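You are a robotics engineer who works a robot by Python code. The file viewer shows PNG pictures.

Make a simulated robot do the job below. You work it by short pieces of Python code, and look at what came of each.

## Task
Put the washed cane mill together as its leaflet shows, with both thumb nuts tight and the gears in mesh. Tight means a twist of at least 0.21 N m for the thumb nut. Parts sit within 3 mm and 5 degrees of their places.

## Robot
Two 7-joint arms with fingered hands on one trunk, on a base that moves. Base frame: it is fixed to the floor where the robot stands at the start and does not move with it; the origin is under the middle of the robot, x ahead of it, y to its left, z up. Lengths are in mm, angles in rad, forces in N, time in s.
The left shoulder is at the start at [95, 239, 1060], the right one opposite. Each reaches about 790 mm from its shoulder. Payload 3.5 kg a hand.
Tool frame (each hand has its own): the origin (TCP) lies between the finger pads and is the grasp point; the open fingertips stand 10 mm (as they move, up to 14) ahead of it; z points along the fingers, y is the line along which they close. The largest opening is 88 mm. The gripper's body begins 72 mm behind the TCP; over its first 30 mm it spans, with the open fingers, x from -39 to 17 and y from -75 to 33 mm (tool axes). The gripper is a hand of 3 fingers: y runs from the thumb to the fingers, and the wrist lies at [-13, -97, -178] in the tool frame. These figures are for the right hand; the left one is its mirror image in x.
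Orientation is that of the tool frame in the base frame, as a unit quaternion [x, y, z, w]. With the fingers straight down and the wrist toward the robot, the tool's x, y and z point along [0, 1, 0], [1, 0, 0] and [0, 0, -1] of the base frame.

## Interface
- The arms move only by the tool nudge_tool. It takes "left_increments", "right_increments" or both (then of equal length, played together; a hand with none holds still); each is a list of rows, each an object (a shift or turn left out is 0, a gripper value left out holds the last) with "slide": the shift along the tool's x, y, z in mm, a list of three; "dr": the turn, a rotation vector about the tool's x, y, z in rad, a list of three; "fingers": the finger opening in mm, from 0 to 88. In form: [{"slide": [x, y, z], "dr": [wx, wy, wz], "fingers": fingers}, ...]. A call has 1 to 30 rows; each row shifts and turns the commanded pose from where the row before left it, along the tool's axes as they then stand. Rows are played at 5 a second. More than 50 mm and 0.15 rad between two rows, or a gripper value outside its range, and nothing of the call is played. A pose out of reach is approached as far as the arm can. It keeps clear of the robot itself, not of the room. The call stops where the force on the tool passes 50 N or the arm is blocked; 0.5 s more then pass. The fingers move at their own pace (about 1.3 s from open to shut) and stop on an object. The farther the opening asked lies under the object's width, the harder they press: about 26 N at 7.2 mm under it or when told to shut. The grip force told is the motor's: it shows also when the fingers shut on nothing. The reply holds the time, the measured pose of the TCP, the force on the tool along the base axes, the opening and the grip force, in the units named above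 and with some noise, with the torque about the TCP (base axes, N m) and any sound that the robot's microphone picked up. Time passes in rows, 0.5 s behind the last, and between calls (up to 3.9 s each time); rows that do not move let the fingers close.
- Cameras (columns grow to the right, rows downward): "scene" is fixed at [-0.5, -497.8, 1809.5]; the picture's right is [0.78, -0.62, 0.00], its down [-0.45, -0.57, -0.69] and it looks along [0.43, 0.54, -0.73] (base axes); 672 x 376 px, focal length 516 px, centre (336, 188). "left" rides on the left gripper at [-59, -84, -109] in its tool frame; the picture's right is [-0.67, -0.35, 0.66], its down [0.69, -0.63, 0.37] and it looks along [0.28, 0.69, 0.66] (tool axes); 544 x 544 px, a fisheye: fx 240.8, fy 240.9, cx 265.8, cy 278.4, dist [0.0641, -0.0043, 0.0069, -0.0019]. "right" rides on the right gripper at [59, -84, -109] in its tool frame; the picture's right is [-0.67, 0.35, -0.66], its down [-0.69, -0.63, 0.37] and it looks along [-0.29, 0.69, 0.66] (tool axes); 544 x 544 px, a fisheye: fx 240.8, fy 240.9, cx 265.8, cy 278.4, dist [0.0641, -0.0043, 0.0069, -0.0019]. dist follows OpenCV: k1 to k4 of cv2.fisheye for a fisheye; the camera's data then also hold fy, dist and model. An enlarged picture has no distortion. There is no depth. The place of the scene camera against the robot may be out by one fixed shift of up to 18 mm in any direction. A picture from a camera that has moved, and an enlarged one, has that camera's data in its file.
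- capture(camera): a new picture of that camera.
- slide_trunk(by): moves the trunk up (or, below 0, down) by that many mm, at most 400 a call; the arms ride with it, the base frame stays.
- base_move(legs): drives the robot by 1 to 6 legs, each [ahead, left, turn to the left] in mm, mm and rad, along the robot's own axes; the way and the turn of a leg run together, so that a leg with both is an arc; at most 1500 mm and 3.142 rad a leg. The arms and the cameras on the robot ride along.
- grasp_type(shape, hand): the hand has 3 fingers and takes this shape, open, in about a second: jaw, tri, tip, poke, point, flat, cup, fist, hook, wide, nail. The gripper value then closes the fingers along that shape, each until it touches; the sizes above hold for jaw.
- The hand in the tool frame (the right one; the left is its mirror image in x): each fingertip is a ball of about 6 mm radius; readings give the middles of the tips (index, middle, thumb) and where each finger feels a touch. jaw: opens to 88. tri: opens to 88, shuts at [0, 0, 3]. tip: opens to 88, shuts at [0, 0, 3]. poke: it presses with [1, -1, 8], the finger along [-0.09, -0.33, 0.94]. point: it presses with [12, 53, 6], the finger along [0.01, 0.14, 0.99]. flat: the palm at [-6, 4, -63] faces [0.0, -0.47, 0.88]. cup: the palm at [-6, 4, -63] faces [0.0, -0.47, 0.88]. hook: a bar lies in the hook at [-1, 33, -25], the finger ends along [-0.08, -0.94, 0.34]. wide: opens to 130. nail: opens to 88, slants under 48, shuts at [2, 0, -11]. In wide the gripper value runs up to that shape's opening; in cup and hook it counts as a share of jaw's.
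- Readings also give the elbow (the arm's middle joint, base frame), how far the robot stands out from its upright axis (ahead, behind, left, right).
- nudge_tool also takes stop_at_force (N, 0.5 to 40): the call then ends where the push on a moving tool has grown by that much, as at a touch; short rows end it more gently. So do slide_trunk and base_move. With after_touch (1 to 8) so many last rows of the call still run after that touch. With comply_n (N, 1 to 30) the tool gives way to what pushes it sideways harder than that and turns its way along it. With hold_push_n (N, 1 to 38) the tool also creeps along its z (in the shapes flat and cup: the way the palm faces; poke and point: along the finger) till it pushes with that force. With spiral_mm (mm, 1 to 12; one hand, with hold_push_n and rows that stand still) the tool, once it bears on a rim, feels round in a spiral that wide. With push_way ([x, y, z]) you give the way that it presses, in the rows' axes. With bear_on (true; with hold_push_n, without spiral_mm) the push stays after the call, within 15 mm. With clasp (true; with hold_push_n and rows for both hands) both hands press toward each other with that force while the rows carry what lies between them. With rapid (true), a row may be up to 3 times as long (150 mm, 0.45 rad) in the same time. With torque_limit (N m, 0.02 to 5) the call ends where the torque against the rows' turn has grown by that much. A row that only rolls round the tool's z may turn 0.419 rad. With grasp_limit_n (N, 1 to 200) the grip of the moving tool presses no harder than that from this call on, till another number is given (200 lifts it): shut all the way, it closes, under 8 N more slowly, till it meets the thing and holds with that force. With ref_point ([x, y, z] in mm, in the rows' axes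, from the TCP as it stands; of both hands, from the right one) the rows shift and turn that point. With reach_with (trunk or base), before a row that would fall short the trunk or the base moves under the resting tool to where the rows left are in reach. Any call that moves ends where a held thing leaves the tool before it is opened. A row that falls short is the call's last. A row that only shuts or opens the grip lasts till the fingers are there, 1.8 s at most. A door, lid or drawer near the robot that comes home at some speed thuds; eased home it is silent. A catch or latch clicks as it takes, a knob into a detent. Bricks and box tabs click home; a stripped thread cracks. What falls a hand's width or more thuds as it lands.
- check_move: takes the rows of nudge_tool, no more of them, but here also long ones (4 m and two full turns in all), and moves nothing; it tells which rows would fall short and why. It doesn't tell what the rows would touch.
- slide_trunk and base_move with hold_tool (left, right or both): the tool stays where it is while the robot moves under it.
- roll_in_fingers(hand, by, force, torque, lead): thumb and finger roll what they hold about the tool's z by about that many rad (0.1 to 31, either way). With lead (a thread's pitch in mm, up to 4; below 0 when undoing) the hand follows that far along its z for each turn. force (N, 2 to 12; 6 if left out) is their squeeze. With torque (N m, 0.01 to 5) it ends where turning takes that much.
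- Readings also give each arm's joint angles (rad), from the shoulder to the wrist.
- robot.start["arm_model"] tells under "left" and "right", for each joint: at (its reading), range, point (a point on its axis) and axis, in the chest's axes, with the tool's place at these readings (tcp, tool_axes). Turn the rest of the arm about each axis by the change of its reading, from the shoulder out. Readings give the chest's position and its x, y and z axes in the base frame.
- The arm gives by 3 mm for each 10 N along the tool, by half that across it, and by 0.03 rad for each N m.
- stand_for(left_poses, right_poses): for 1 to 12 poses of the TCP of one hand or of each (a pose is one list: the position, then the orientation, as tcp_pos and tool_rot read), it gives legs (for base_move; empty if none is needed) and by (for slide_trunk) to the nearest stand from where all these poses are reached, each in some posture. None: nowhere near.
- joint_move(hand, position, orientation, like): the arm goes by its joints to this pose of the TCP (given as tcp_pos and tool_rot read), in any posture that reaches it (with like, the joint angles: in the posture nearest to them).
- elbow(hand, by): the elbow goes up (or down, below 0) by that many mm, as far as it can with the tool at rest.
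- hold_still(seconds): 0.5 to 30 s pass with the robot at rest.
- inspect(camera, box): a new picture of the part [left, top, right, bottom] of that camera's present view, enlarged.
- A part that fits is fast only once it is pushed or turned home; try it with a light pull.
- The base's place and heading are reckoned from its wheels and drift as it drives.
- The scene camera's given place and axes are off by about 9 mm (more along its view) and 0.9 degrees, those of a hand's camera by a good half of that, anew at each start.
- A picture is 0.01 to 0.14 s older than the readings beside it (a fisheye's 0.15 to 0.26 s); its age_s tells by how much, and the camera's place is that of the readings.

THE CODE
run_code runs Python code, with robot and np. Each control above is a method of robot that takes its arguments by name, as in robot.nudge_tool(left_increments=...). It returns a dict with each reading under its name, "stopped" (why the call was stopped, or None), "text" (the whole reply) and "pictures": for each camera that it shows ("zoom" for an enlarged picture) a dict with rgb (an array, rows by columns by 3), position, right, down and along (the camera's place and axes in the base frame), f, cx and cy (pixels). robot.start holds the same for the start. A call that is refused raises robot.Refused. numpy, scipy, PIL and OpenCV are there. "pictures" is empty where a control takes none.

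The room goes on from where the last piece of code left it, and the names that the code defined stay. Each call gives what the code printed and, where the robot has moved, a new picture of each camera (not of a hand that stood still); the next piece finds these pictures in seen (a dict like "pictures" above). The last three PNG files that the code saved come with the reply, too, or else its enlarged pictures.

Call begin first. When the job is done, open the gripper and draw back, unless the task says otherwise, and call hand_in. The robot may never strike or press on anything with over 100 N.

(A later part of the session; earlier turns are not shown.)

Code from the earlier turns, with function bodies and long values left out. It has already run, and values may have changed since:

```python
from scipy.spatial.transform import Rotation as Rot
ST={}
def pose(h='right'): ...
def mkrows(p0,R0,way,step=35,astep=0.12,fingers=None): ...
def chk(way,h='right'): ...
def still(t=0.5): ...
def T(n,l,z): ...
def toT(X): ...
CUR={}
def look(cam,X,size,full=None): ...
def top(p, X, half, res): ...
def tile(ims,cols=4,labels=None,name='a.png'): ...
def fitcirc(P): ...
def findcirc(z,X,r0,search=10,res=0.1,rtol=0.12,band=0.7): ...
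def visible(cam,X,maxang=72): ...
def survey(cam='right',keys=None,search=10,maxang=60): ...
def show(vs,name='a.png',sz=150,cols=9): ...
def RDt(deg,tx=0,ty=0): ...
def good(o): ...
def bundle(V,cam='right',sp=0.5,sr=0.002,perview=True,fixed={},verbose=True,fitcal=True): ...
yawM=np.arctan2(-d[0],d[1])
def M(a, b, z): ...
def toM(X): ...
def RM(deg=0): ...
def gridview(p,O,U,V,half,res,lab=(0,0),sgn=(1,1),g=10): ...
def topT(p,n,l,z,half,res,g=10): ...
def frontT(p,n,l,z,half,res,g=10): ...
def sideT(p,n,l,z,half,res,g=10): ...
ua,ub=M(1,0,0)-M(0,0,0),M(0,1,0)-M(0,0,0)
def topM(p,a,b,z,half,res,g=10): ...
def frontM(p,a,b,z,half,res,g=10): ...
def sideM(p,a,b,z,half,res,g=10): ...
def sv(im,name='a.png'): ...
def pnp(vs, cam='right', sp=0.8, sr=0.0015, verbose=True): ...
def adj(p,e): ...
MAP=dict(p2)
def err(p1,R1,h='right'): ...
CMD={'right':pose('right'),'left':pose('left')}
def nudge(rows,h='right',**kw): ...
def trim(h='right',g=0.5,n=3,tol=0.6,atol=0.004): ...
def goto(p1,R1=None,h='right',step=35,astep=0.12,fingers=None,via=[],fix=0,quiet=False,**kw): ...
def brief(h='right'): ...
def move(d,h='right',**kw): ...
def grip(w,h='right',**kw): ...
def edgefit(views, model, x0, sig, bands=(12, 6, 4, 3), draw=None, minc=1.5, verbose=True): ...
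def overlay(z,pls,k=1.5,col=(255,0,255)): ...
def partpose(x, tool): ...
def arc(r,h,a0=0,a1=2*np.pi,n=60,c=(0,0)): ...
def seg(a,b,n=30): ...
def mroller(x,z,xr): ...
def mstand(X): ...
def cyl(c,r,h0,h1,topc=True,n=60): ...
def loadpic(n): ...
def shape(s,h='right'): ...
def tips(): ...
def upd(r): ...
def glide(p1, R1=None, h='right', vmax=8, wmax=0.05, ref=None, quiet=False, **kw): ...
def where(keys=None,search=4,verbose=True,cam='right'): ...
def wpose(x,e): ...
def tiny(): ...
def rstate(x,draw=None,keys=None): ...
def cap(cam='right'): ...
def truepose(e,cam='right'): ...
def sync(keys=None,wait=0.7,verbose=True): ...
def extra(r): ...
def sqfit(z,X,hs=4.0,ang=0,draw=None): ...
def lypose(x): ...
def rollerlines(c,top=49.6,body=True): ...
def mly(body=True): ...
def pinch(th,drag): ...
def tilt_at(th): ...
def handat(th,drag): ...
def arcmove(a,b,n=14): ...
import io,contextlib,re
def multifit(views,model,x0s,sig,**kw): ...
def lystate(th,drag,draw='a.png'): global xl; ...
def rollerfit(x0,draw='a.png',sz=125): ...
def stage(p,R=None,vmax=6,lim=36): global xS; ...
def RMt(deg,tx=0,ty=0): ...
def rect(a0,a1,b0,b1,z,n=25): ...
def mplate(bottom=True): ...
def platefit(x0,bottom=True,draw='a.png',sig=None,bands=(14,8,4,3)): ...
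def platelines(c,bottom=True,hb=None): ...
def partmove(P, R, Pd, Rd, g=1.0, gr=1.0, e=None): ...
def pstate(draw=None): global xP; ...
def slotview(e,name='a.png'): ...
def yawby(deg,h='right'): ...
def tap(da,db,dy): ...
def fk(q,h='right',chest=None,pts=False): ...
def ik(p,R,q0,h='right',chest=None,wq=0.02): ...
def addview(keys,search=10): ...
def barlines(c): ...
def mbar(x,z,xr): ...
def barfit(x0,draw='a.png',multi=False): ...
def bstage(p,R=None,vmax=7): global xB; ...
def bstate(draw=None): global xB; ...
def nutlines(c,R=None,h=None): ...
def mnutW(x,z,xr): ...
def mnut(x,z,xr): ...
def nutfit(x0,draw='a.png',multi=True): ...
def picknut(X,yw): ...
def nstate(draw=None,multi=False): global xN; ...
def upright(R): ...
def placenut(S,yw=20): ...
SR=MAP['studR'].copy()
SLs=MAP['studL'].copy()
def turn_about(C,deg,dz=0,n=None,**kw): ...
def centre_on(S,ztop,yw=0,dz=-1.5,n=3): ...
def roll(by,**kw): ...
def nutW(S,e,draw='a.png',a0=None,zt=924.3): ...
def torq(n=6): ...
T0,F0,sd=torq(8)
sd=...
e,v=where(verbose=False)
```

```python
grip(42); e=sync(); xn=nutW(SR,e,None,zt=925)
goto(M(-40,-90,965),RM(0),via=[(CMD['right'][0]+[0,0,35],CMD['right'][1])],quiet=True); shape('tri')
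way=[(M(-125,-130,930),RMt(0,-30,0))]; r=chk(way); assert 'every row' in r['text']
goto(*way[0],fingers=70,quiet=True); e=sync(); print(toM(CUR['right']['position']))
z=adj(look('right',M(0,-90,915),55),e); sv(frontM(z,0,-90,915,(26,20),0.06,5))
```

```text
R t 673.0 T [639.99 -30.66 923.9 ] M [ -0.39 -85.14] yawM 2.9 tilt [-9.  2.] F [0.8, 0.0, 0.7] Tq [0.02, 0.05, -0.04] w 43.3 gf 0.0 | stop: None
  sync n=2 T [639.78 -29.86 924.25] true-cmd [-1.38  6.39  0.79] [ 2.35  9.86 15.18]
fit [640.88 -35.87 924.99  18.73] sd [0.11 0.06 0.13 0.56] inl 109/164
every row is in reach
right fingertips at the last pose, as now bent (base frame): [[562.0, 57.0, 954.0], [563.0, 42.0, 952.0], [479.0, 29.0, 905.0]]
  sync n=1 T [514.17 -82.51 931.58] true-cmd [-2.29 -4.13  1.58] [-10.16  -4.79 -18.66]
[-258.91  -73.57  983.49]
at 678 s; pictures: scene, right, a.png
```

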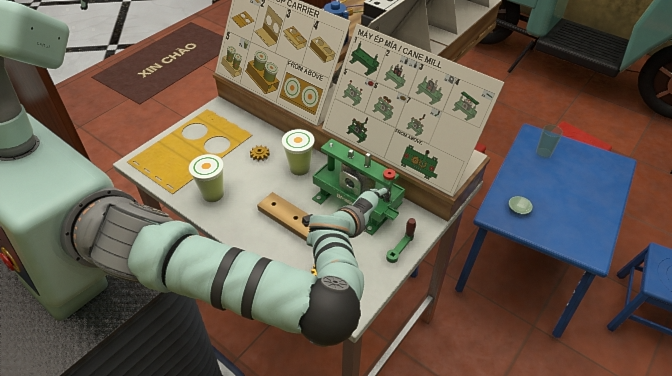

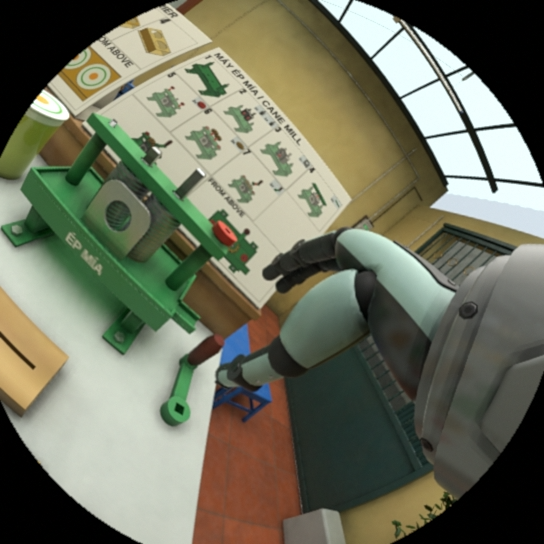

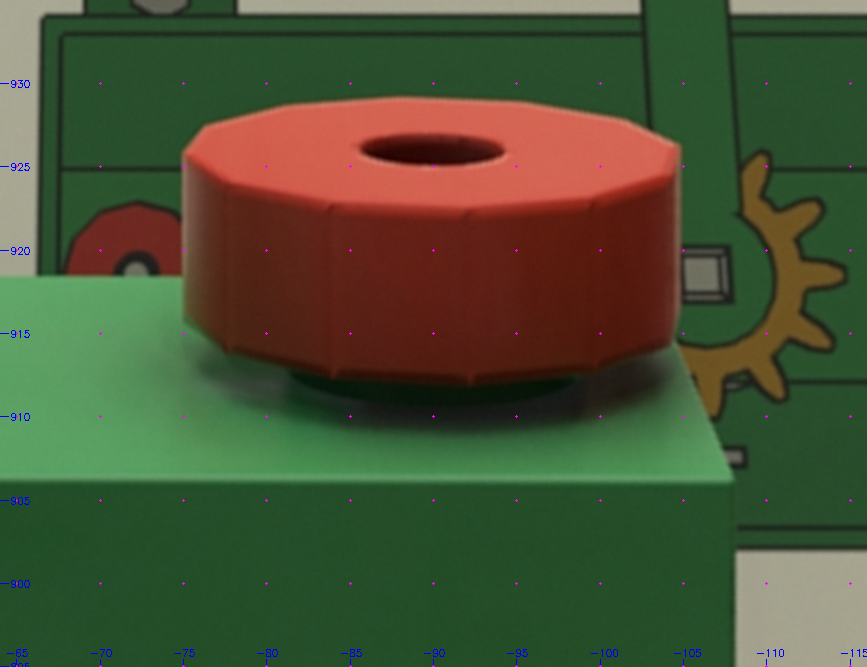

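```python
goto(M(-5,-90,960),RM(19),via=[(M(-100,-110,965),RM(10))],fingers=42,quiet=True); sync()
e=centre_on(SR,925.4,yw=19,dz=-1.6)
grip(34); grip(0,grasp_limit_n=8); still(0.5); tips(); grip(0,grasp_limit_n=20); still(0.5); tips()
def twist(S,steps,deg=5,stop=0.25,n=3):
    for i in range(steps):
        p0,R0=CMD['right']; D=Rot.from_rotvec([0,0,np.radians(-deg)]).as_matrix()
        r=nudge(mkrows(p0,R0,[(S+D@(p0-S),D@R0)],49,0.035)); t,f,sd=torq(n)
        print('   yaw %.1f Tz %.3f sd %.3f'%(np.degrees(np.arctan2(pose()[1][1,1],pose()[1][0,1])-yawM),t[2],sd),f,'w',ST['right_grip_width'],'gf',ST['right_finger_force'],ST.get('right_touch'))
        if t[2]>stop or np.linalg.norm(f[:2])>7 or r['stopped']: break
    return t[2]
tz=twist(SR,6,stop=0.16)
e,v=where(verbose=False); xn=nutW(SR,e,zt=925)
```

```text
sync n=3 T [636.05 -36.49 957.82] true-cmd [ 0.56 -0.86 -2.18] [ 5.06 -3.08  0.36]
  centre err [-2.26 -1.06 -0.61] [ 1.7  -4.32 -0.69]
  centre err [-0.66 -0.04 -1.05] [ 1.91 -4.29 -0.6 ]
  centre err [-0.66  0.12 -0.36] [ 0.14  7.3  -0.57]
R t 687.8 T [641.93 -36.54 923.5 ] M [  1.41 -91.06] yawM 18.9 tilt [ 8. -2.] F [-0.3, 0.7, 0.0] Tq [0.0, 0.0, 0.01] w 33.8 gf 0.0 | stop: None
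R t 688.9 T [642.09 -36.27 923.  ] M [  1.58 -90.8 ] yawM 18.9 tilt [ 8. -2.] F [0.1, -0.3, 0.1] Tq [-0.04, 0.0, -0.02] w 23.0 gf 5.9 | stop: None
   tips [[8.1, 16.6, 4.3], [-6.6, 17.4, 2.8], [-0.1, -18.6, 1.7]] touch [[5.4, 12.6, 4.3], [-5.7, 12.7, 2.9], [0.2, -14.4, 2.1]] mean [0.55, 0.21, 0.66]
R t 690.0 T [641.94 -36.95 924.3 ] M [  1.41 -91.48] yawM 18.9 tilt [ 8. -2.] F [1.7, -0.2, 0.9] Tq [-0.04, 0.0, 0.02] w 21.9 gf 15.7 | stop: None
   tips [[8.2, 16.1, 3.9], [-7.9, 15.3, 3.4], [-0.1, -17.9, 1.8]] touch [[5.9, 13.8, 4.4], [-6.8, 13.8, 3.4], [-0.3, -13.9, 1.7]] mean [0.41, 0.4, 0.42]
   yaw 14.0 Tz 0.050 sd 0.012 [-1.02  0.16  0.11] w 19.7 gf 13.8 [[5.2, 11.9, 2.5], [-5.9, 12.7, 2.0], [-0.8, -15.1, 2.6]]
   yaw 9.2 Tz 0.143 sd 0.012 [-0.23  3.45 -0.15] w 18.9 gf 19.7 [[6.1, 11.3, 4.1], [-7.1, 12.9, 3.4], [-1.1, -13.7, 2.1]]
   yaw 4.2 Tz 0.220 sd 0.009 [-0.99  3.78  0.01] w 18.8 gf 20.2 [[6.2, 11.7, 3.0], [-7.1, 13.1, 3.4], [-1.6, -14.4, 2.7]]
fit [640.34 -35.62 925.88 -11.31] sd [0.12 0.05 0.14 0.46] inl 92/164
at 698 s; pictures: scene, right, a.png
```

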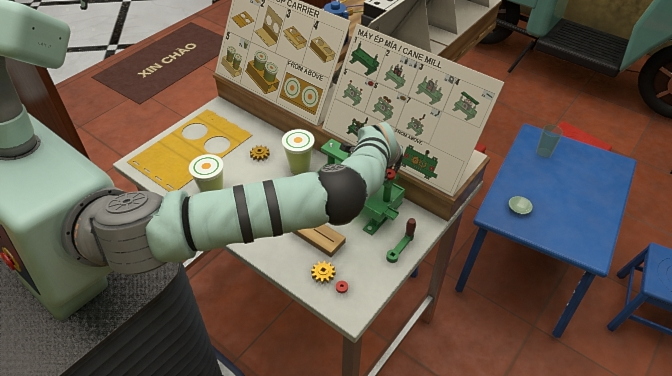

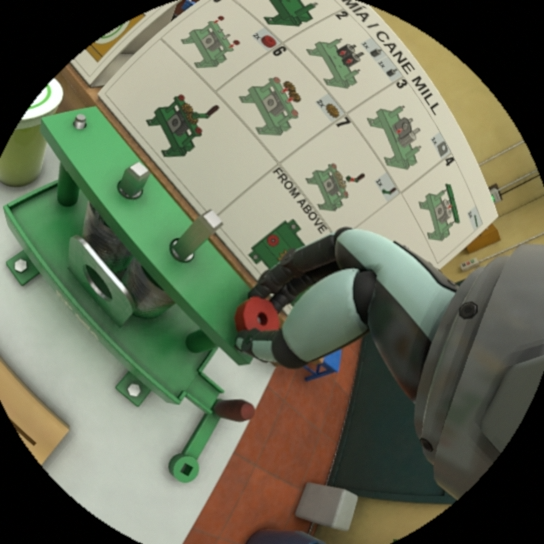

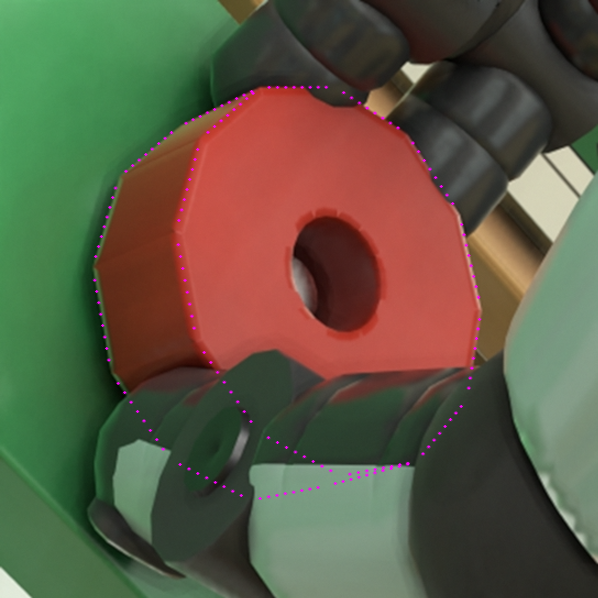

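```python
grip(0,grasp_limit_n=200); t,f,sd=torq(3); print(t,f)
tz=twist(SR,5,deg=2.5,stop=0.28,n=4)
e,v=where(verbose=False); xn=nutW(SR,e,zt=925,a0=-12)
```

```text
R t 698.3 T [641.17 -34.93 923.7 ] M [  0.69 -89.44] yawM 4.3 tilt [ 5. -4.] F [-0.8, 4.5, 0.6] Tq [0.02, 0.01, 0.29] w 18.4 gf 26.5 | stop: None
[0.02 0.03 0.25] [-1.61  4.72 -0.06]
   yaw 1.9 Tz 0.220 sd 0.009 [ 0.88  5.42 -0.06] w 18.3 gf 26.6 [[5.9, 11.5, 3.3], [-8.1, 14.3, 2.5], [-0.3, -12.8, 2.3]]
   yaw -0.4 Tz 0.255 sd 0.018 [-0.38  5.54  0.03] w 18.0 gf 26.1 [[5.5, 12.3, 2.9], [-6.4, 14.4, 2.9], [-1.1, -12.4, 2.8]]
   yaw -3.0 Tz 0.283 sd 0.010 [-0.08  4.68 -0.15] w 17.5 gf 26.1 [[4.4, 12.4, 2.6], [-7.0, 14.2, 3.3], [-0.7, -12.3, 1.7]]
fit [640.16 -35.21 926.16 -14.76] sd [0.1  0.06 0.12 0.55] inl 87/156
at 708 s; pictures: scene, right, a.png
```

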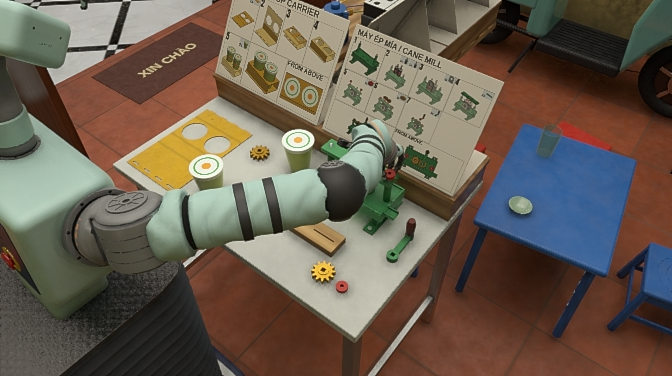

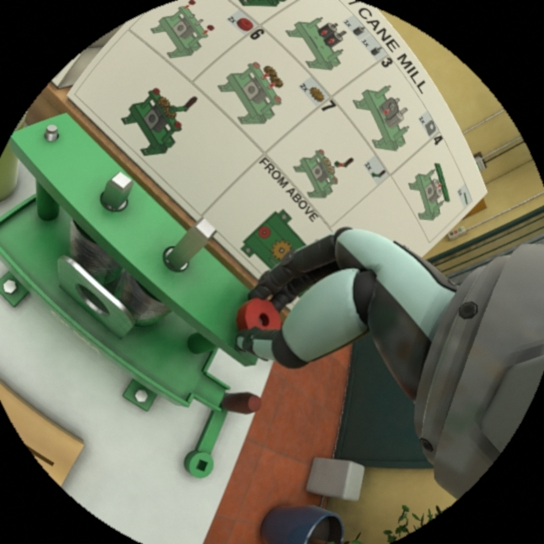

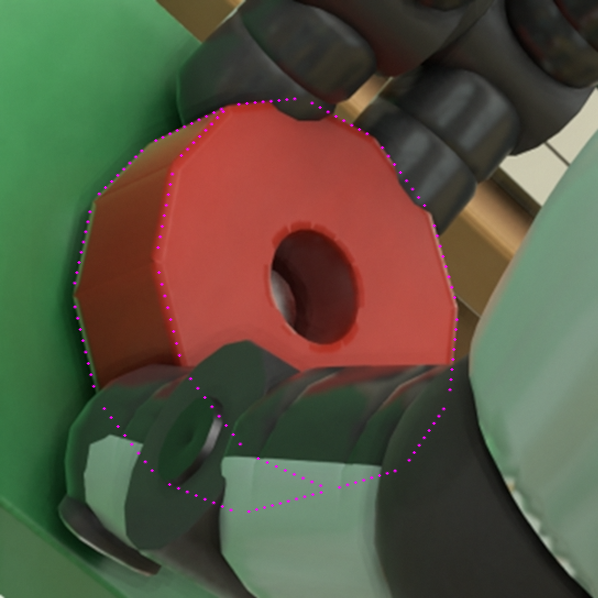

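```python
t,f,sd=torq(8); print('Tz %.3f sd %.3f'%(t[2],sd),f)
grip(42); e=sync(); xn=nutW(SR,e,None,zt=925,a0=-14); NUTR=xn
move([0,0,45],step=10,quiet=True); shape('tip')
NA=MAP['nutA'].copy()
way=[(T(480,-80,960),RM(0)),(NA+[0,0,120],RM(0)),(NA+[0,0,45],RM(0))]
r=chk(way+[(NA,RM(0))]); assert 'every row' in r['text']
goto(*way[-1],via=way[:-1],fingers=42,quiet=True); e=sync()
xn=nutW(NA,e,zt=772.5)
```

```text
Tz 0.296 sd 0.008 [ 0.97  4.45 -0.04]
R t 714.2 T [640.56 -32.22 923.7 ] M [  0.14 -86.72] yawM -2.8 tilt [5. 3.] F [0.3, -0.1, -0.3] Tq [0.01, 0.01, 0.02] w 41.4 gf 0.1 | stop: None
  sync n=2 T [641.7  -31.74 924.07] true-cmd [ 0.65  4.35 -0.08] [ 5.09  5.11 15.51]
fit [640.5  -35.23 925.96 -15.41] sd [0.08 0.05 0.1  0.43] inl 117/156
every row is in reach
right fingertips at the last pose, as now bent (base frame): [[452.0, 15.0, 769.0], [405.0, -6.0, 809.0], [358.0, -10.0, 771.0]]
  sync n=2 T [395.26 -87.1  818.51] true-cmd [-2.05 -0.4   1.06] [ -0.06  -1.14 -18.61]
fit [397.02 -86.63 773.2  -12.91] sd [0.06 0.04 0.12 0.32] inl 145/164
at 721 s; pictures: scene, right, a.png
```

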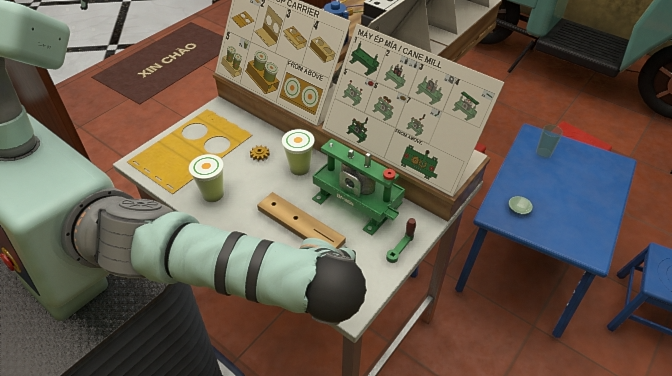

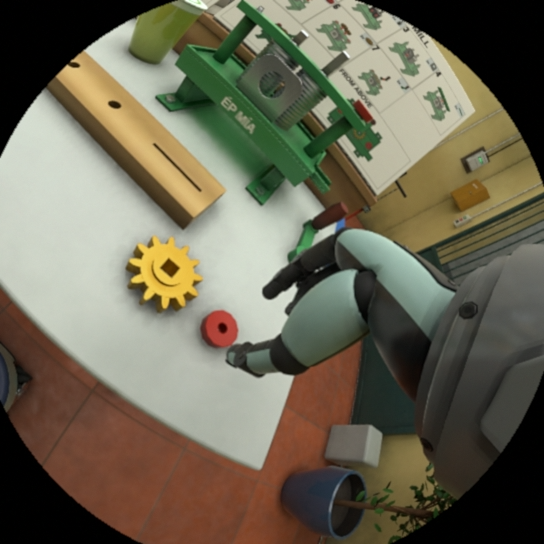

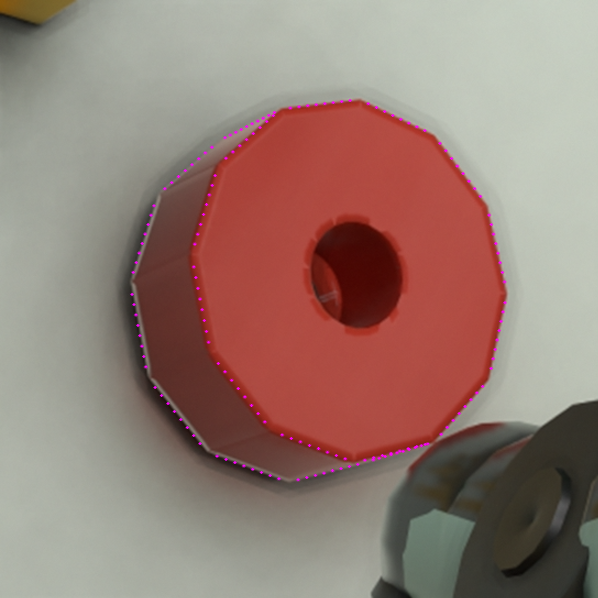

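```python
MAP.pop('nutA'); MAP.pop('studR')
xN=picknut(NA,17.1)
MAP.pop('studL')
B,R,e=placenut(SLs)
```

```text
sync n=2 T [395.27 -86.47 778.36] true-cmd [-2.04  0.23 -0.84] [-2.62  4.87 -3.6 ]
  sync n=3 T [399.05 -86.77 770.63] true-cmd [ 1.74 -0.06 -0.57] [ 1.45 -5.    2.97]
nut in tool [ 0.61 -1.62 -1.83]
R t 725.6 T [399.25 -86.56 770.7 ] M [-242.36 -135.46] yawM 17.4 tilt [ 4. -0.] F [0.3, 0.6, 0.1] Tq [0.0, 0.01, -0.03] w 34.0 gf 0.1 | stop: None
R t 726.7 T [399.35 -86.58 770.6 ] M [-242.26 -135.48] yawM 17.4 tilt [ 4. -0.] F [0.4, 0.6, 0.5] Tq [0.04, 0.02, -0.01] w 26.6 gf 2.8 | stop: None
R t 728.7 T [399.42 -87.62 771.3 ] M [-242.22 -136.53] yawM 17.4 tilt [ 4. -0.] F [-0.6, -0.1, 1.0] Tq [0.0, 0.0, 0.04] w 23.0 gf 4.6 | stop: None
   tips [[0.9, 19.2, 3.4], [-7.8, -1.9, -47.6], [0.0, -18.8, 3.0]] touch [[2.1, 15.1, 4.3], None, [2.2, -13.3, 2.8]] mean [0.25, -0.59, 1.71]
R t 731.4 T [401.47 -88.09 790.8 ] M [-240.18 -137.04] yawM 17.4 tilt [ 4. -0.] F [0.3, 0.8, 0.2] Tq [0.03, -0.02, -0.03] w 23.8 gf 4.0 | stop: None
   tips [[-0.3, 18.0, 2.9], [-7.8, -1.9, -47.6], [0.8, -19.6, 2.6]] touch [[1.3, 15.1, 2.7], None, [3.0, -14.4, 3.6]] mean [0.0, 0.15, -0.06]
fit [ 3.31 -3.02 -4.52  1.94 -0.69 -4.4 ] sd [0.06 0.1  0.13 0.18 0.16 0.45] inl 94/180
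right hand would fall short: row 11 (row 11: the arm is stretched; short by 3.0 mm and 0.349 rad; the last pose is in reach with the trunk moved by -200.0 mm; with reach_with the robot looks for a place from which the rows are in reach)
right fingertips at the last pose, as now bent (base frame): [[588.0, 265.0, 922.0], [579.0, 285.0, 972.0], [586.0, 302.0, 922.0]]
  sync n=3 T [636.49 146.5  940.36] true-cmd [0.17 1.89 0.41] [-4.14 -3.58  0.92]
fit [ 4.6  -3.95 -5.35  3.03  0.56 -1.99] sd [0.09 0.13 0.18 0.19 0.2  0.67] inl 85/180
  bottom M [ -5.72  94.92 933.7 ] axis [2.9  0.79] ['cup1', 'rackS', 'gear2'] F [-0.13, 0.31, -0.04]
fit [ 4.57 -3.15 -6.4   3.29  7.46 -1.39] sd [0.08 0.13 0.17 0.17 0.17 0.51] inl 92/180
  bottom M [  0.98  90.37 923.71] axis [ 3.9 -6.3] ['cup1', 'rackS', 'gear2'] F [-0.4, -0.07, 2.48]
fit [ 4.34 -2.29 -6.75  4.52  8.8  -0.42] sd [0.07 0.12 0.15 0.17 0.14 0.45] inl 94/180
  bottom M [  0.86  90.73 923.41] axis [ 5.45 -7.12] ['cup1', 'rackS', 'gear2'] F [0.97, 0.0, 4.68]
fit [ 2.47  0.83 -3.87  3.84  9.51 -1.16] sd [0.06 0.12 0.15 0.15 0.14 0.41] inl 129/180
  bottom M [  4.44  90.29 920.27] axis [ 5.   -8.01] ['cup1', 'rackS', 'gear2'] F [1.89, -0.3, 7.0]
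fit [  6.47  -3.41  -7.64   5.01   5.39 -17.4 ] sd [0.07 0.11 0.15 0.3  0.23 0.59] inl 74/188
  bottom M [ -3.78  90.58 922.35] axis [ 4.85 -3.75] ['cup1', 'rackS', 'gear2'] F [1.22, -1.94, -0.01]
fit [  6.51  -2.45  -5.     1.99   2.08 -23.29] sd [0.06 0.1  0.13 0.17 0.21 0.48] inl 130/188
  bottom M [ -0.46  90.46 919.25] axis [ 0.92 -1.67] ['cup1', 'rackS', 'gear2'] F [-2.92, -3.24, 1.95]
   > stopped in row 4 (right hand): the force on the tool changed by as much as was asked; the commanded pose now lies on the row's line, as far along as the tool got
R t 752.1 T [641.16 138.03 926.  ] M [ 4.67 83.48] yawM 20.1 tilt [30. 14.] F [-0.9, -3.6, 1.3] Tq [-0.02, 0.0, -0.01] w 19.4 gf 9.4 | stop: stopped in row 4 (right hand): the force on the tool changed by as much as was asked; the commanded pose now lies on the row's line, as far along as the tool got
fit [  6.67  -1.61  -4.24   0.91  -0.87 -25.82] sd [0.06 0.11 0.14 0.2  0.2  0.42] inl 119/180
  bottom M [  0.5   90.06 918.47] axis [-1.17  0.74] ['cup1', 'rackS', 'gear2'] F [-1.19, -3.88, 1.93]
at 753 s; pictures: scene, right, a.png
```

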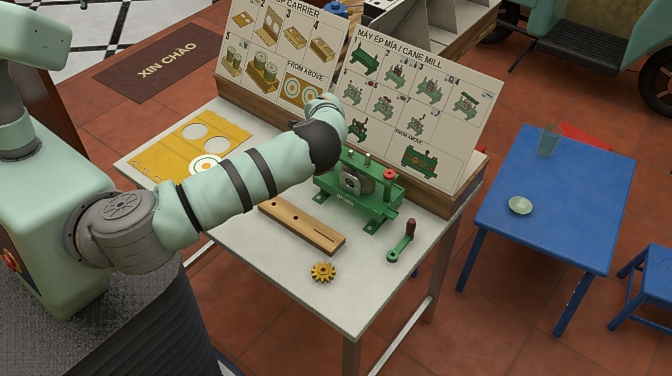

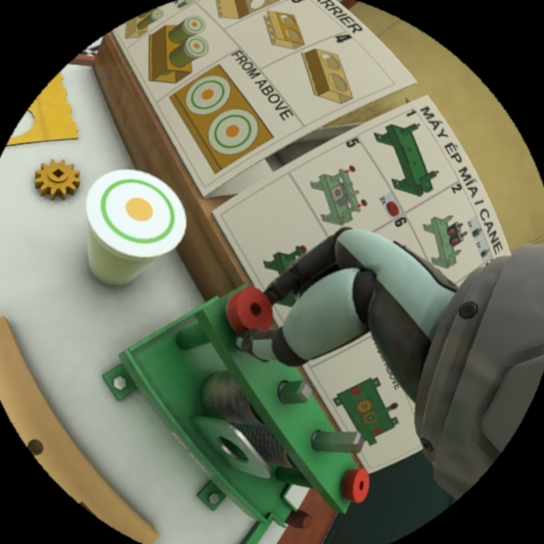

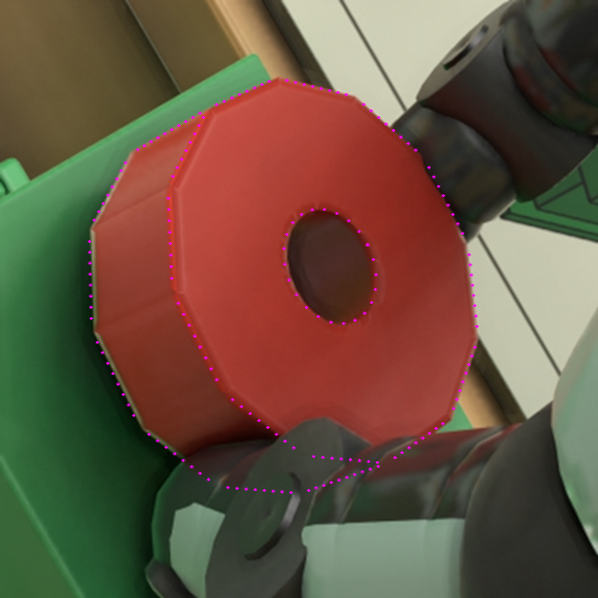

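```python
CMD['right']=truepose(e)
grip(0,grasp_limit_n=6); move(ub*1.0+[0,0,-0.5],quiet=True); still(0.5); tips()
p0,R0=CMD['right']; D=Rot.from_rotvec([0,0,np.radians(-60)]).as_matrix()
r=chk([(SLs+D@(p0-SLs),D@R0)]); assert 'every row' in r['text']
turn_about(SLs,-60,-0.2,torque_limit=0.12); still(0.5); tips()
e,v=where(verbose=False); xn=nutW(SLs,e,zt=930)
```

```text
R t 753.4 T [641.18 138.13 926.  ] M [ 4.7  83.58] yawM 20.1 tilt [30. 14.] F [-0.4, -4.1, 1.9] Tq [-0.01, 0.03, 0.06] w 19.4 gf 6.7 | stop: None
   tips [[-0.8, 15.2, 3.4], [-7.2, -1.8, -48.5], [0.7, -17.7, 3.1]] touch [[1.3, 11.9, 2.8], None, [1.7, -14.3, 3.2]] mean [-0.04, -3.88, 2.4]
every row is in reach
right fingertips at the last pose, as now bent (base frame): [[601.0, 272.0, 922.0], [581.0, 273.0, 974.0], [571.0, 286.0, 921.0]]
R t 756.5 T [634.12 139.13 926.6 ] M [-2.33 84.74] yawM -39.5 tilt [ 26. -14.] F [-3.1, -2.3, 1.2] Tq [-0.03, 0.03, 0.04] w 18.5 gf 6.1 | stop: None
   tips [[0.0, 16.4, 2.5], [-7.2, -1.8, -48.5], [0.3, -17.0, 3.1]] touch [[0.8, 12.7, 2.5], None, [1.9, -12.9, 3.1]] mean [-2.54, -2.3, 0.83]
fit [636.28 144.76 930.72  -3.34] sd [0.04 0.07 0.09 0.33] inl 124/156
at 757 s; pictures: scene, right, a.png
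```

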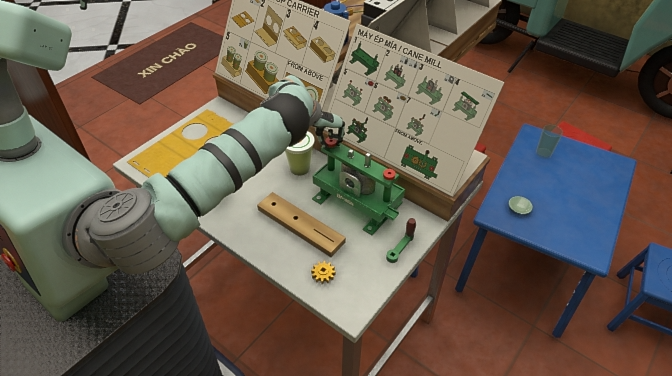

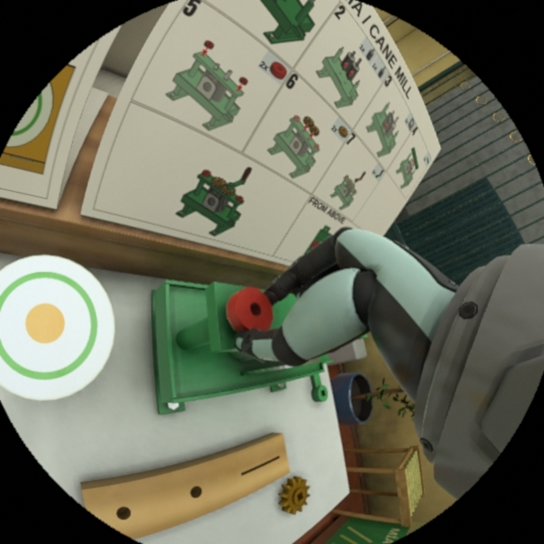

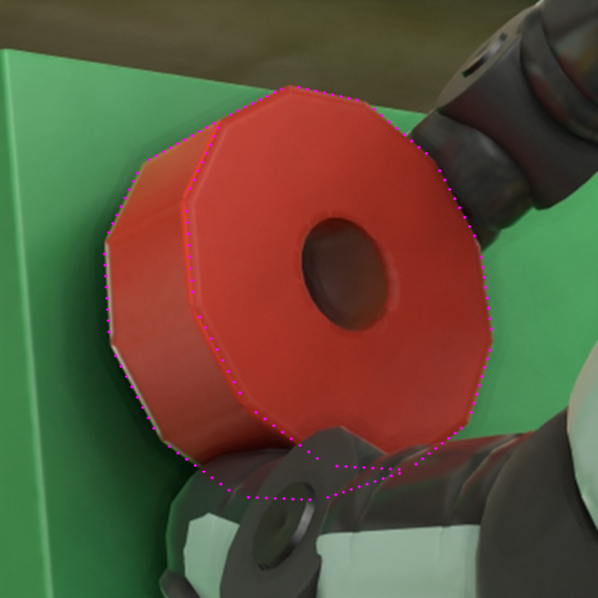

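```python
CMD['right']=truepose(e); grip(44)
goto(SLs+[0,0,130],RM(0),via=[(CMD['right'][0]+[0,0,25],CMD['right'][1])],quiet=True)
r=upd(robot.slide_trunk(by=-70)); extra(r); brief(); print(ST['chest position'],ST['right_joint angles'])
CMD['right']=pose('right'); CMD['left']=pose('left'); sync()
goto(SLs+[0,0,25],RM(0),fingers=40,quiet=True); sync()
e=centre_on(SLs,930.1); xn=nutW(SLs,e,None,zt=930)
r=roll(6.28,force=6,torque=0.1,lead=1.25)
still(0.7); e,v=where(verbose=False); xn=nutW(SLs,e,zt=928)
```

```text
R t 758.8 T [634.05 139.25 926.8 ] M [-2.41 84.86] yawM -39.6 tilt [ 27. -16.] F [0.0, 0.0, 1.0] Tq [-0.01, 0.02, 0.01] w 44.0 gf 0.0 | stop: None
R t 762.0 T [637.32 145.48 981.3 ] M [ 1.01 91.01] yawM -0.6 tilt [10. -0.] F [-0.5, 0.6, 0.6] Tq [0.01, 0.02, 0.04] w 44.6 gf 0.2 | stop: None
[-36.9, 269.3, 1120.0] [1.688, 0.904, -1.33, 1.539, 1.513, -1.415, 1.506]
  sync n=4 T [637.53 145.96 979.14] true-cmd [ 0.21  0.48 -2.16] [0.99 3.14 0.95]
  sync n=4 T [634.99 144.03 944.61] true-cmd [-1.33 -0.58 -0.34] [-1.77  5.98 -0.29]
  centre err [-1.3   0.85  0.27] [1.45 4.99 0.19]
  centre err [ 0.67 -0.65 -0.7 ] [-3.68 -2.5   0.29]
  centre err [ 0.36  0.47 -0.02] [2.22 4.03 0.51]
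fit [635.88 144.79 931.15  -3.88] sd [0.06 0.04 0.08 0.33] inl 136/156
   > fingers rolled: 6.283
   > strokes: 10
R t 791.3 T [637.35 144.24 929.  ] M [ 1.   89.77] yawM -0.2 tilt [ 3. -2.] F [-0.1, 0.2, -1.2] Tq [-0.04, 0.0, 0.0] w 29.6 gf 0.1 | stop: None
fit [636.19 144.72 929.15  -2.25] sd [0.07 0.04 0.09 0.36] inl 125/156
at 792 s; pictures: scene, right, left, a.png
```

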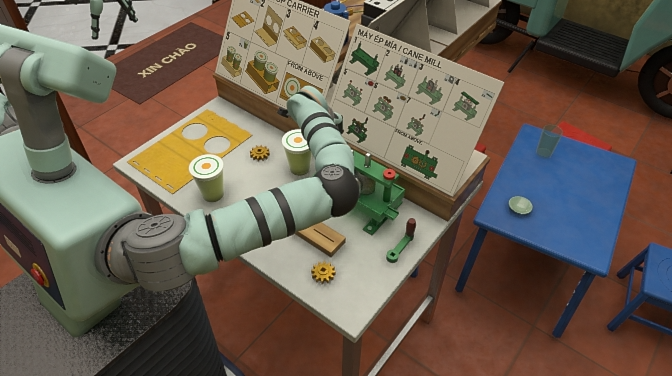

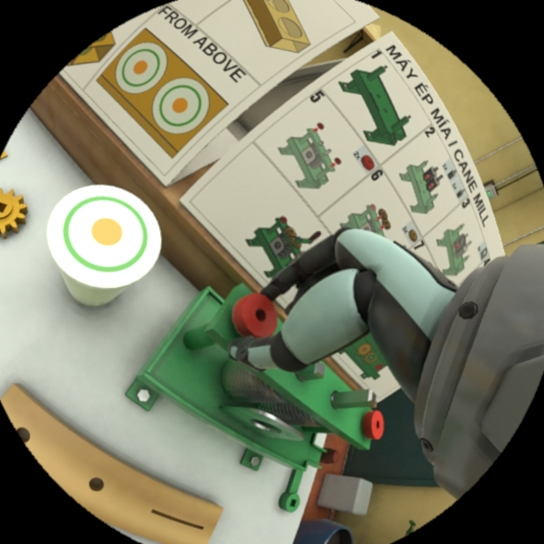

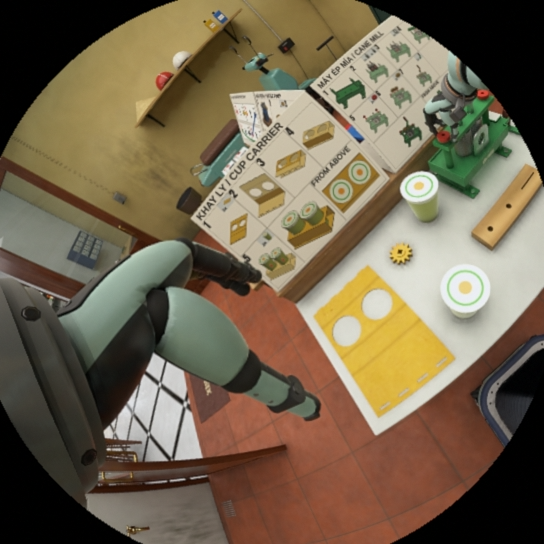

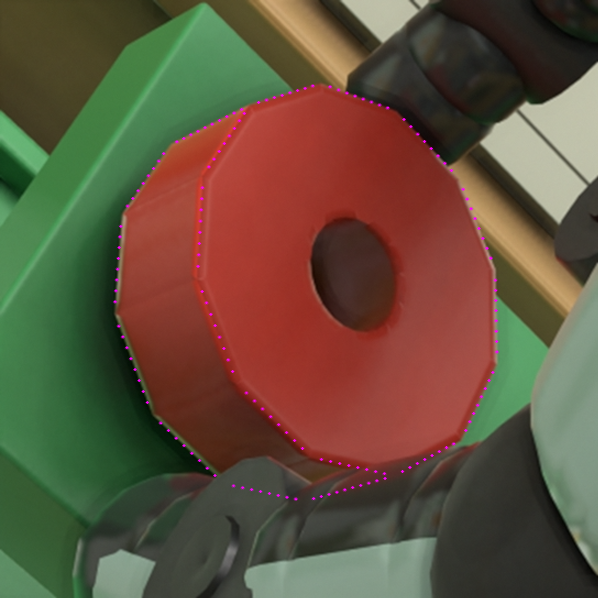

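```python
move([0,0,-1],quiet=True)
r=roll(17,force=6,torque=0.1,lead=1.25)
grip(40); sync()
e=centre_on(SLs,925.5,yw=15,dz=-1.2); xn=nutW(SLs,e,zt=925)
```

```text
> fingers rolled: 13.456
   > strokes: 21
   > stopped: the twist at the wrist rose to the torque asked for
R t 848.2 T [636.62 142.87 923.7 ] M [ 0.25 88.42] yawM -17.9 tilt [10. -2.] F [0.2, 0.4, 0.0] Tq [-0.01, 0.01, -0.05] w 36.5 gf 0.0 | stop: the twist at the wrist rose to the torque asked for
R t 848.8 T [636.62 142.87 923.7 ] M [ 0.25 88.42] yawM -17.9 tilt [10. -2.] F [0.3, -0.3, -0.5] Tq [0.04, -0.03, -0.02] w 39.3 gf 0.0 | stop: None
  sync n=4 T [637.69 143.6  923.65] true-cmd [ 1.07  0.73 -0.05] [ 0.28  2.32 -0.1 ]
  centre err [ 0.38 -0.3   0.27] [ 0.5  -0.02  2.83]
fit [636.02 144.7  926.12  -8.53] sd [0.07 0.03 0.08 0.31] inl 139/164
at 852 s; pictures: scene, right, a.png
```

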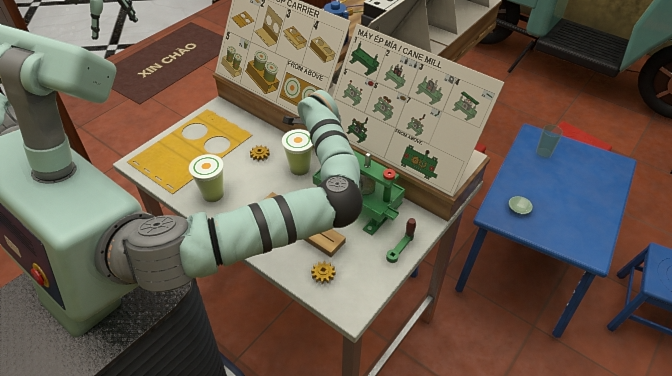

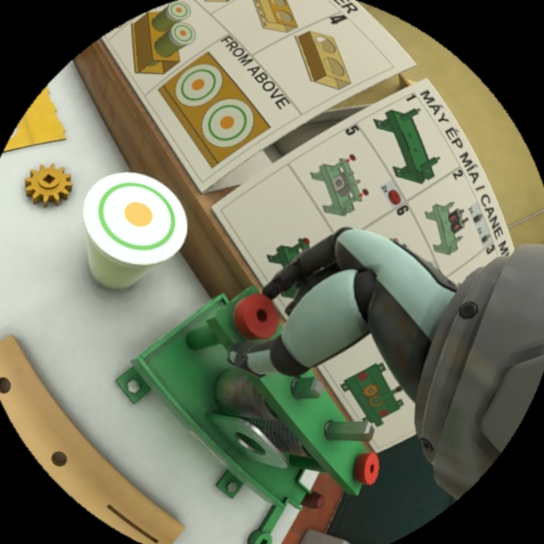

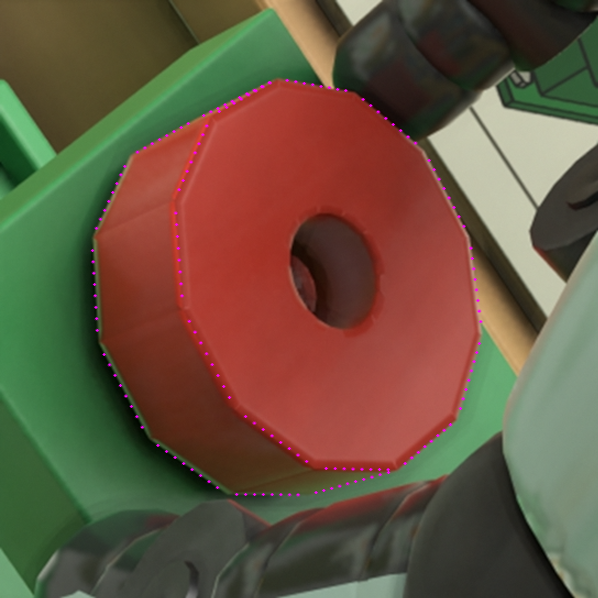

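```python
move([0,0,40],step=10,quiet=True); shape('tri'); goto(CMD['right'][0]+[0,0,-20],RM(21.5),fingers=42,quiet=True); sync()
e=centre_on(SLs,925.4,yw=21.5,dz=-1.6)
T0,F0,sd=torq(6); print('zero',T0.round(3),F0)
grip(34); grip(0,grasp_limit_n=8); still(0.5); grip(0,grasp_limit_n=20); still(0.5); tips()
tz=twist(SLs,8,stop=0.16)
e,v=where(verbose=False); xn=nutW(SLs,e,zt=925)
```

```text
sync n=3 T [636.13 144.5  943.54] true-cmd [ 0.18 -0.41 -0.48] [ 3.45 -3.61  0.85]
  centre err [-0.33 -0.73 -0.06] [ 3.79 -2.72 -0.72]
zero [0.   0.   0.01] [-0.    0.2  -0.08]
R t 860.8 T [636.93 143.31 924.  ] M [ 0.57 88.85] yawM 21.5 tilt [-4. -3.] F [-0.1, -0.2, -0.4] Tq [0.01, -0.03, 0.02] w 35.0 gf 0.0 | stop: None
R t 862.0 T [637.2  143.15 923.7 ] M [ 0.83 88.68] yawM 21.5 tilt [-4. -3.] F [0.4, -1.4, -0.6] Tq [0.0, -0.02, -0.02] w 23.8 gf 7.6 | stop: None
R t 863.1 T [637.23 142.83 923.6 ] M [ 0.85 88.37] yawM 21.5 tilt [-4. -3.] F [1.8, -1.1, 0.0] Tq [-0.03, 0.01, -0.04] w 21.5 gf 20.1 | stop: None
   tips [[7.2, 16.7, 3.2], [-7.3, 17.1, 3.0], [0.5, -17.3, 1.8]] touch [[6.7, 14.2, 2.9], [-4.8, 13.4, 2.7], [-0.8, -12.9, 2.6]] mean [1.63, -1.35, 0.36]
   yaw 16.7 Tz 0.063 sd 0.007 [ 0.93 -1.36 -0.03] w 20.1 gf 20.4 [[7.7, 13.5, 2.6], [-6.3, 13.7, 3.5], [-0.2, -13.4, 1.7]]
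   yaw 12.0 Tz 0.213 sd 0.015 [ 1.14 -1.3  -0.04] w 20.1 gf 19.8 [[6.6, 14.0, 2.4], [-6.7, 14.1, 3.0], [-0.2, -12.6, 2.2]]
fit [636.2  144.6  925.8   -9.31] sd [0.09 0.03 0.1  0.36] inl 111/164
at 868 s; pictures: scene, right, a.png
```

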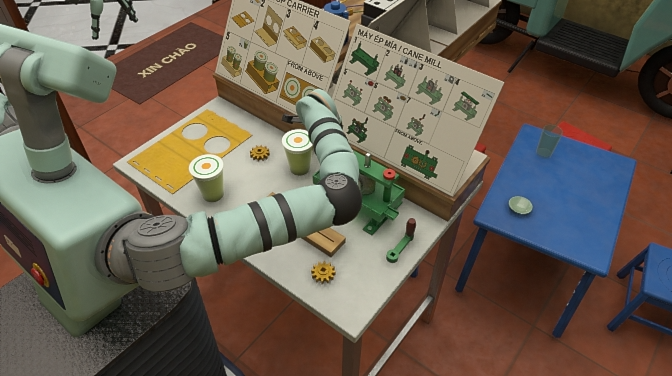

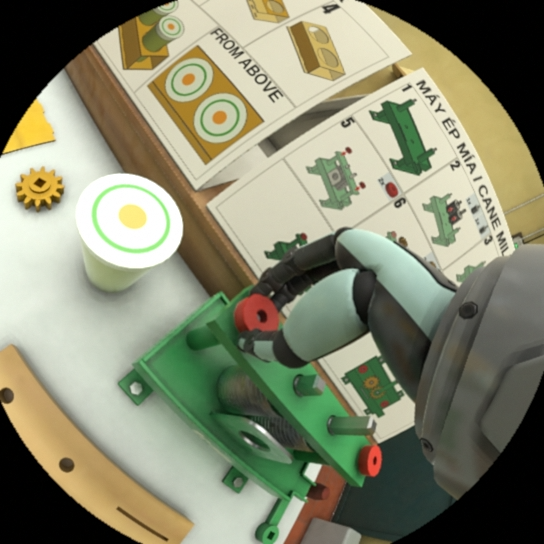

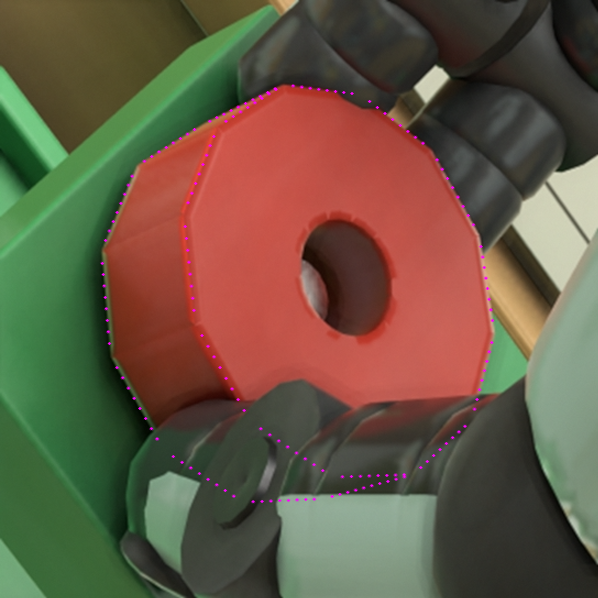

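```python
still(0.5); brief(); tips()
grip(0,grasp_limit_n=200); t,f,sd=torq(3); print(t,f)
tz=twist(SLs,7,deg=2.5,stop=0.28,n=4)
t,f,sd=torq(8); print('Tz %.3f sd %.3f'%(t[2],sd),f)
e,v=where(verbose=False); xn=nutW(SLs,e,zt=925,a0=-12)
```

```text
R t 869.0 T [636.73 143.35 923.6 ] M [ 0.37 88.9 ] yawM 12.0 tilt [-7. -3.] F [0.7, -2.2, 0.0] Tq [0.0, -0.04, 0.25] w 20.1 gf 19.7 | stop: None
   tips [[7.2, 16.7, 3.2], [-7.3, 17.1, 3.0], [-0.8, -15.5, 2.0]] touch [[6.9, 14.5, 3.0], [-5.8, 13.3, 3.0], [-0.2, -13.0, 1.9]] mean [1.46, -2.01, 0.15]
R t 869.6 T [636.77 142.63 923.7 ] M [ 0.39 88.18] yawM 12.0 tilt [-7. -3.] F [0.6, -2.8, 0.2] Tq [0.0, 0.0, 0.22] w 19.0 gf 26.2 | stop: None
[ 0.02 -0.01  0.23] [ 1.68 -2.49 -0.23]
   yaw 9.6 Tz 0.273 sd 0.007 [-0.38 -3.49 -0.04] w 18.5 gf 26.6 [[6.0, 13.9, 2.8], [-5.9, 12.5, 2.7], [1.6, -13.8, 2.4]]
   yaw 7.1 Tz 0.198 sd 0.016 [ 0.93 -2.54 -0.08] w 18.1 gf 26.2 [[7.1, 13.8, 2.9], [-5.8, 13.0, 2.7], [1.9, -12.7, 2.3]]
   yaw 4.6 Tz 0.235 sd 0.004 [ 1.43 -1.31  0.03] w 18.5 gf 26.2 [[6.7, 13.9, 2.7], [-6.4, 13.0, 2.9], [1.0, -13.0, 2.5]]
   yaw 2.0 Tz 0.258 sd 0.002 [ 1.07 -1.04  0.1 ] w 18.4 gf 26.0 [[7.4, 14.4, 3.1], [-6.1, 12.4, 3.0], [0.5, -12.5, 2.5]]
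   yaw -0.4 Tz 0.253 sd 0.005 [-0.55 -1.4  -0.  ] w 18.4 gf 26.0 [[7.6, 12.9, 3.0], [-6.6, 13.2, 3.3], [0.6, -12.6, 1.8]]
   yaw -2.9 Tz 0.333 sd 0.005 [ 0.95 -2.46  0.74] w 19.3 gf 25.6 [[5.9, 13.3, 3.0], [-5.9, 12.4, 3.3], [1.5, -13.0, 2.1]]
Tz 0.270 sd 0.019 [ 0.63 -3.09  0.95]
fit [636.04 144.76 926.17 -24.25] sd [0.08 0.05 0.1  0.36] inl 108/164
at 892 s; pictures: scene, right, a.png
```

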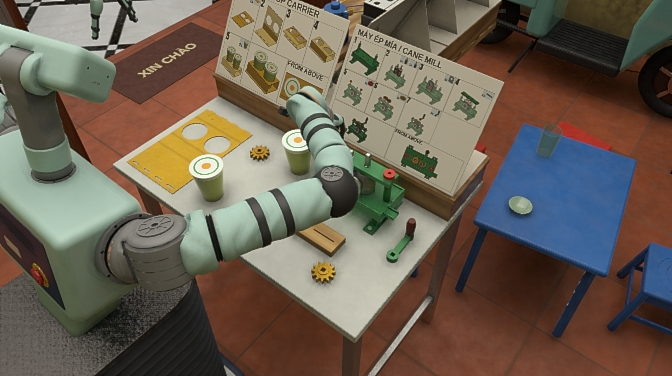

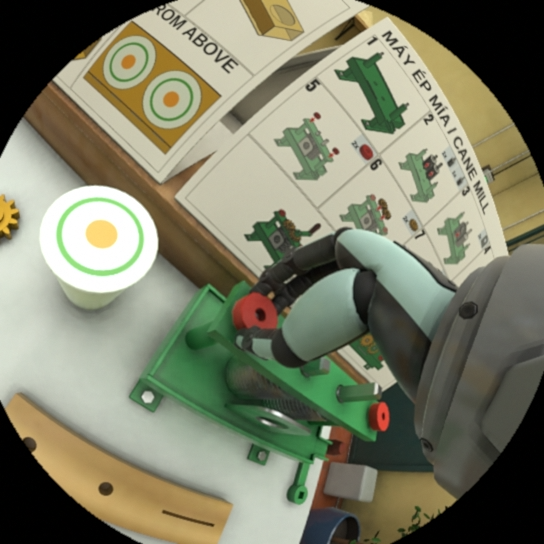

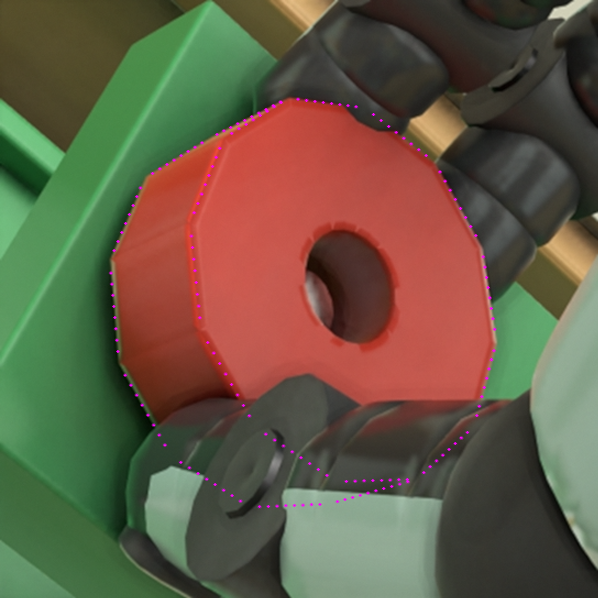

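```python
def twist2(S,steps,a0,deg=2.5,n=4):
    for i in range(steps):
        p0,R0=CMD['right']; D=Rot.from_rotvec([0,0,np.radians(-deg)]).as_matrix()
        r=nudge(mkrows(p0,R0,[(S+D@(p0-S),D@R0)],49,0.035)); Ts=[]
        for k in range(n): still(0.5); Ts.append(ST['right_torque'][2])
        e,v=where(verbose=False)
        with contextlib.redirect_stdout(io.StringIO()): x=nutW(S,e,'a.png',zt=925,a0=a0-1.5)
        a0=x[3]; f=np.array(ST['right_mean force'])
        print('   yaw %.1f nut %.1f Tz %.3f'%(np.degrees(np.arctan2(pose()[1][1,1],pose()[1][0,1])-yawM),a0,np.mean(Ts)),Ts,f,'w',ST['right_grip_width'],ST.get('right_touch'))
        if np.linalg.norm(f[:2])>8 or r['stopped'] or np.mean(Ts)>0.40: break
    return a0
t,f,sd=torq(6); print('Tz %.3f sd %.3f'%(t[2],sd),f)
aL=twist2(SLs,5,-24.25)
```

```text
Tz 0.292 sd 0.017 [ 0.61 -2.56  1.09]
   yaw -5.2 nut -24.7 Tz 0.303 [0.31, 0.27, 0.33, 0.3] [ 1.87 -0.82  0.21] w 18.0 [[6.6, 13.8, 3.1], [-7.5, 13.0, 2.3], [0.4, -13.3, 1.6]]
   yaw -7.6 nut -28.4 Tz 0.358 [0.36, 0.35, 0.37, 0.35] [ 4.02  0.22 -0.06] w 18.5 [[4.4, 15.3, 2.9], [-7.4, 13.1, 3.1], [0.8, -13.3, 1.7]]
   yaw -10.2 nut -29.1 Tz 0.343 [0.36, 0.33, 0.32, 0.36] [ 5.45 -1.02 -0.09] w 18.8 [[4.4, 15.2, 2.7], [-6.3, 12.7, 3.2], [2.1, -13.3, 2.1]]
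   yaw -12.8 nut -31.2 Tz 0.325 [0.3, 0.32, 0.34, 0.34] [ 2.15 -1.42 -0.02] w 18.8 [[5.2, 14.5, 2.8], [-6.5, 12.8, 3.5], [-0.4, -12.8, 2.0]]
   yaw -15.5 nut -31.6 Tz 0.250 [0.22, 0.23, 0.26, 0.29] [ 2.16 -2.68 -0.18] w 18.0 [[8.0, 14.2, 2.7], [-6.1, 13.1, 2.8], [1.6, -12.7, 2.2]]
at 908 s; pictures: scene, right, a.png
```

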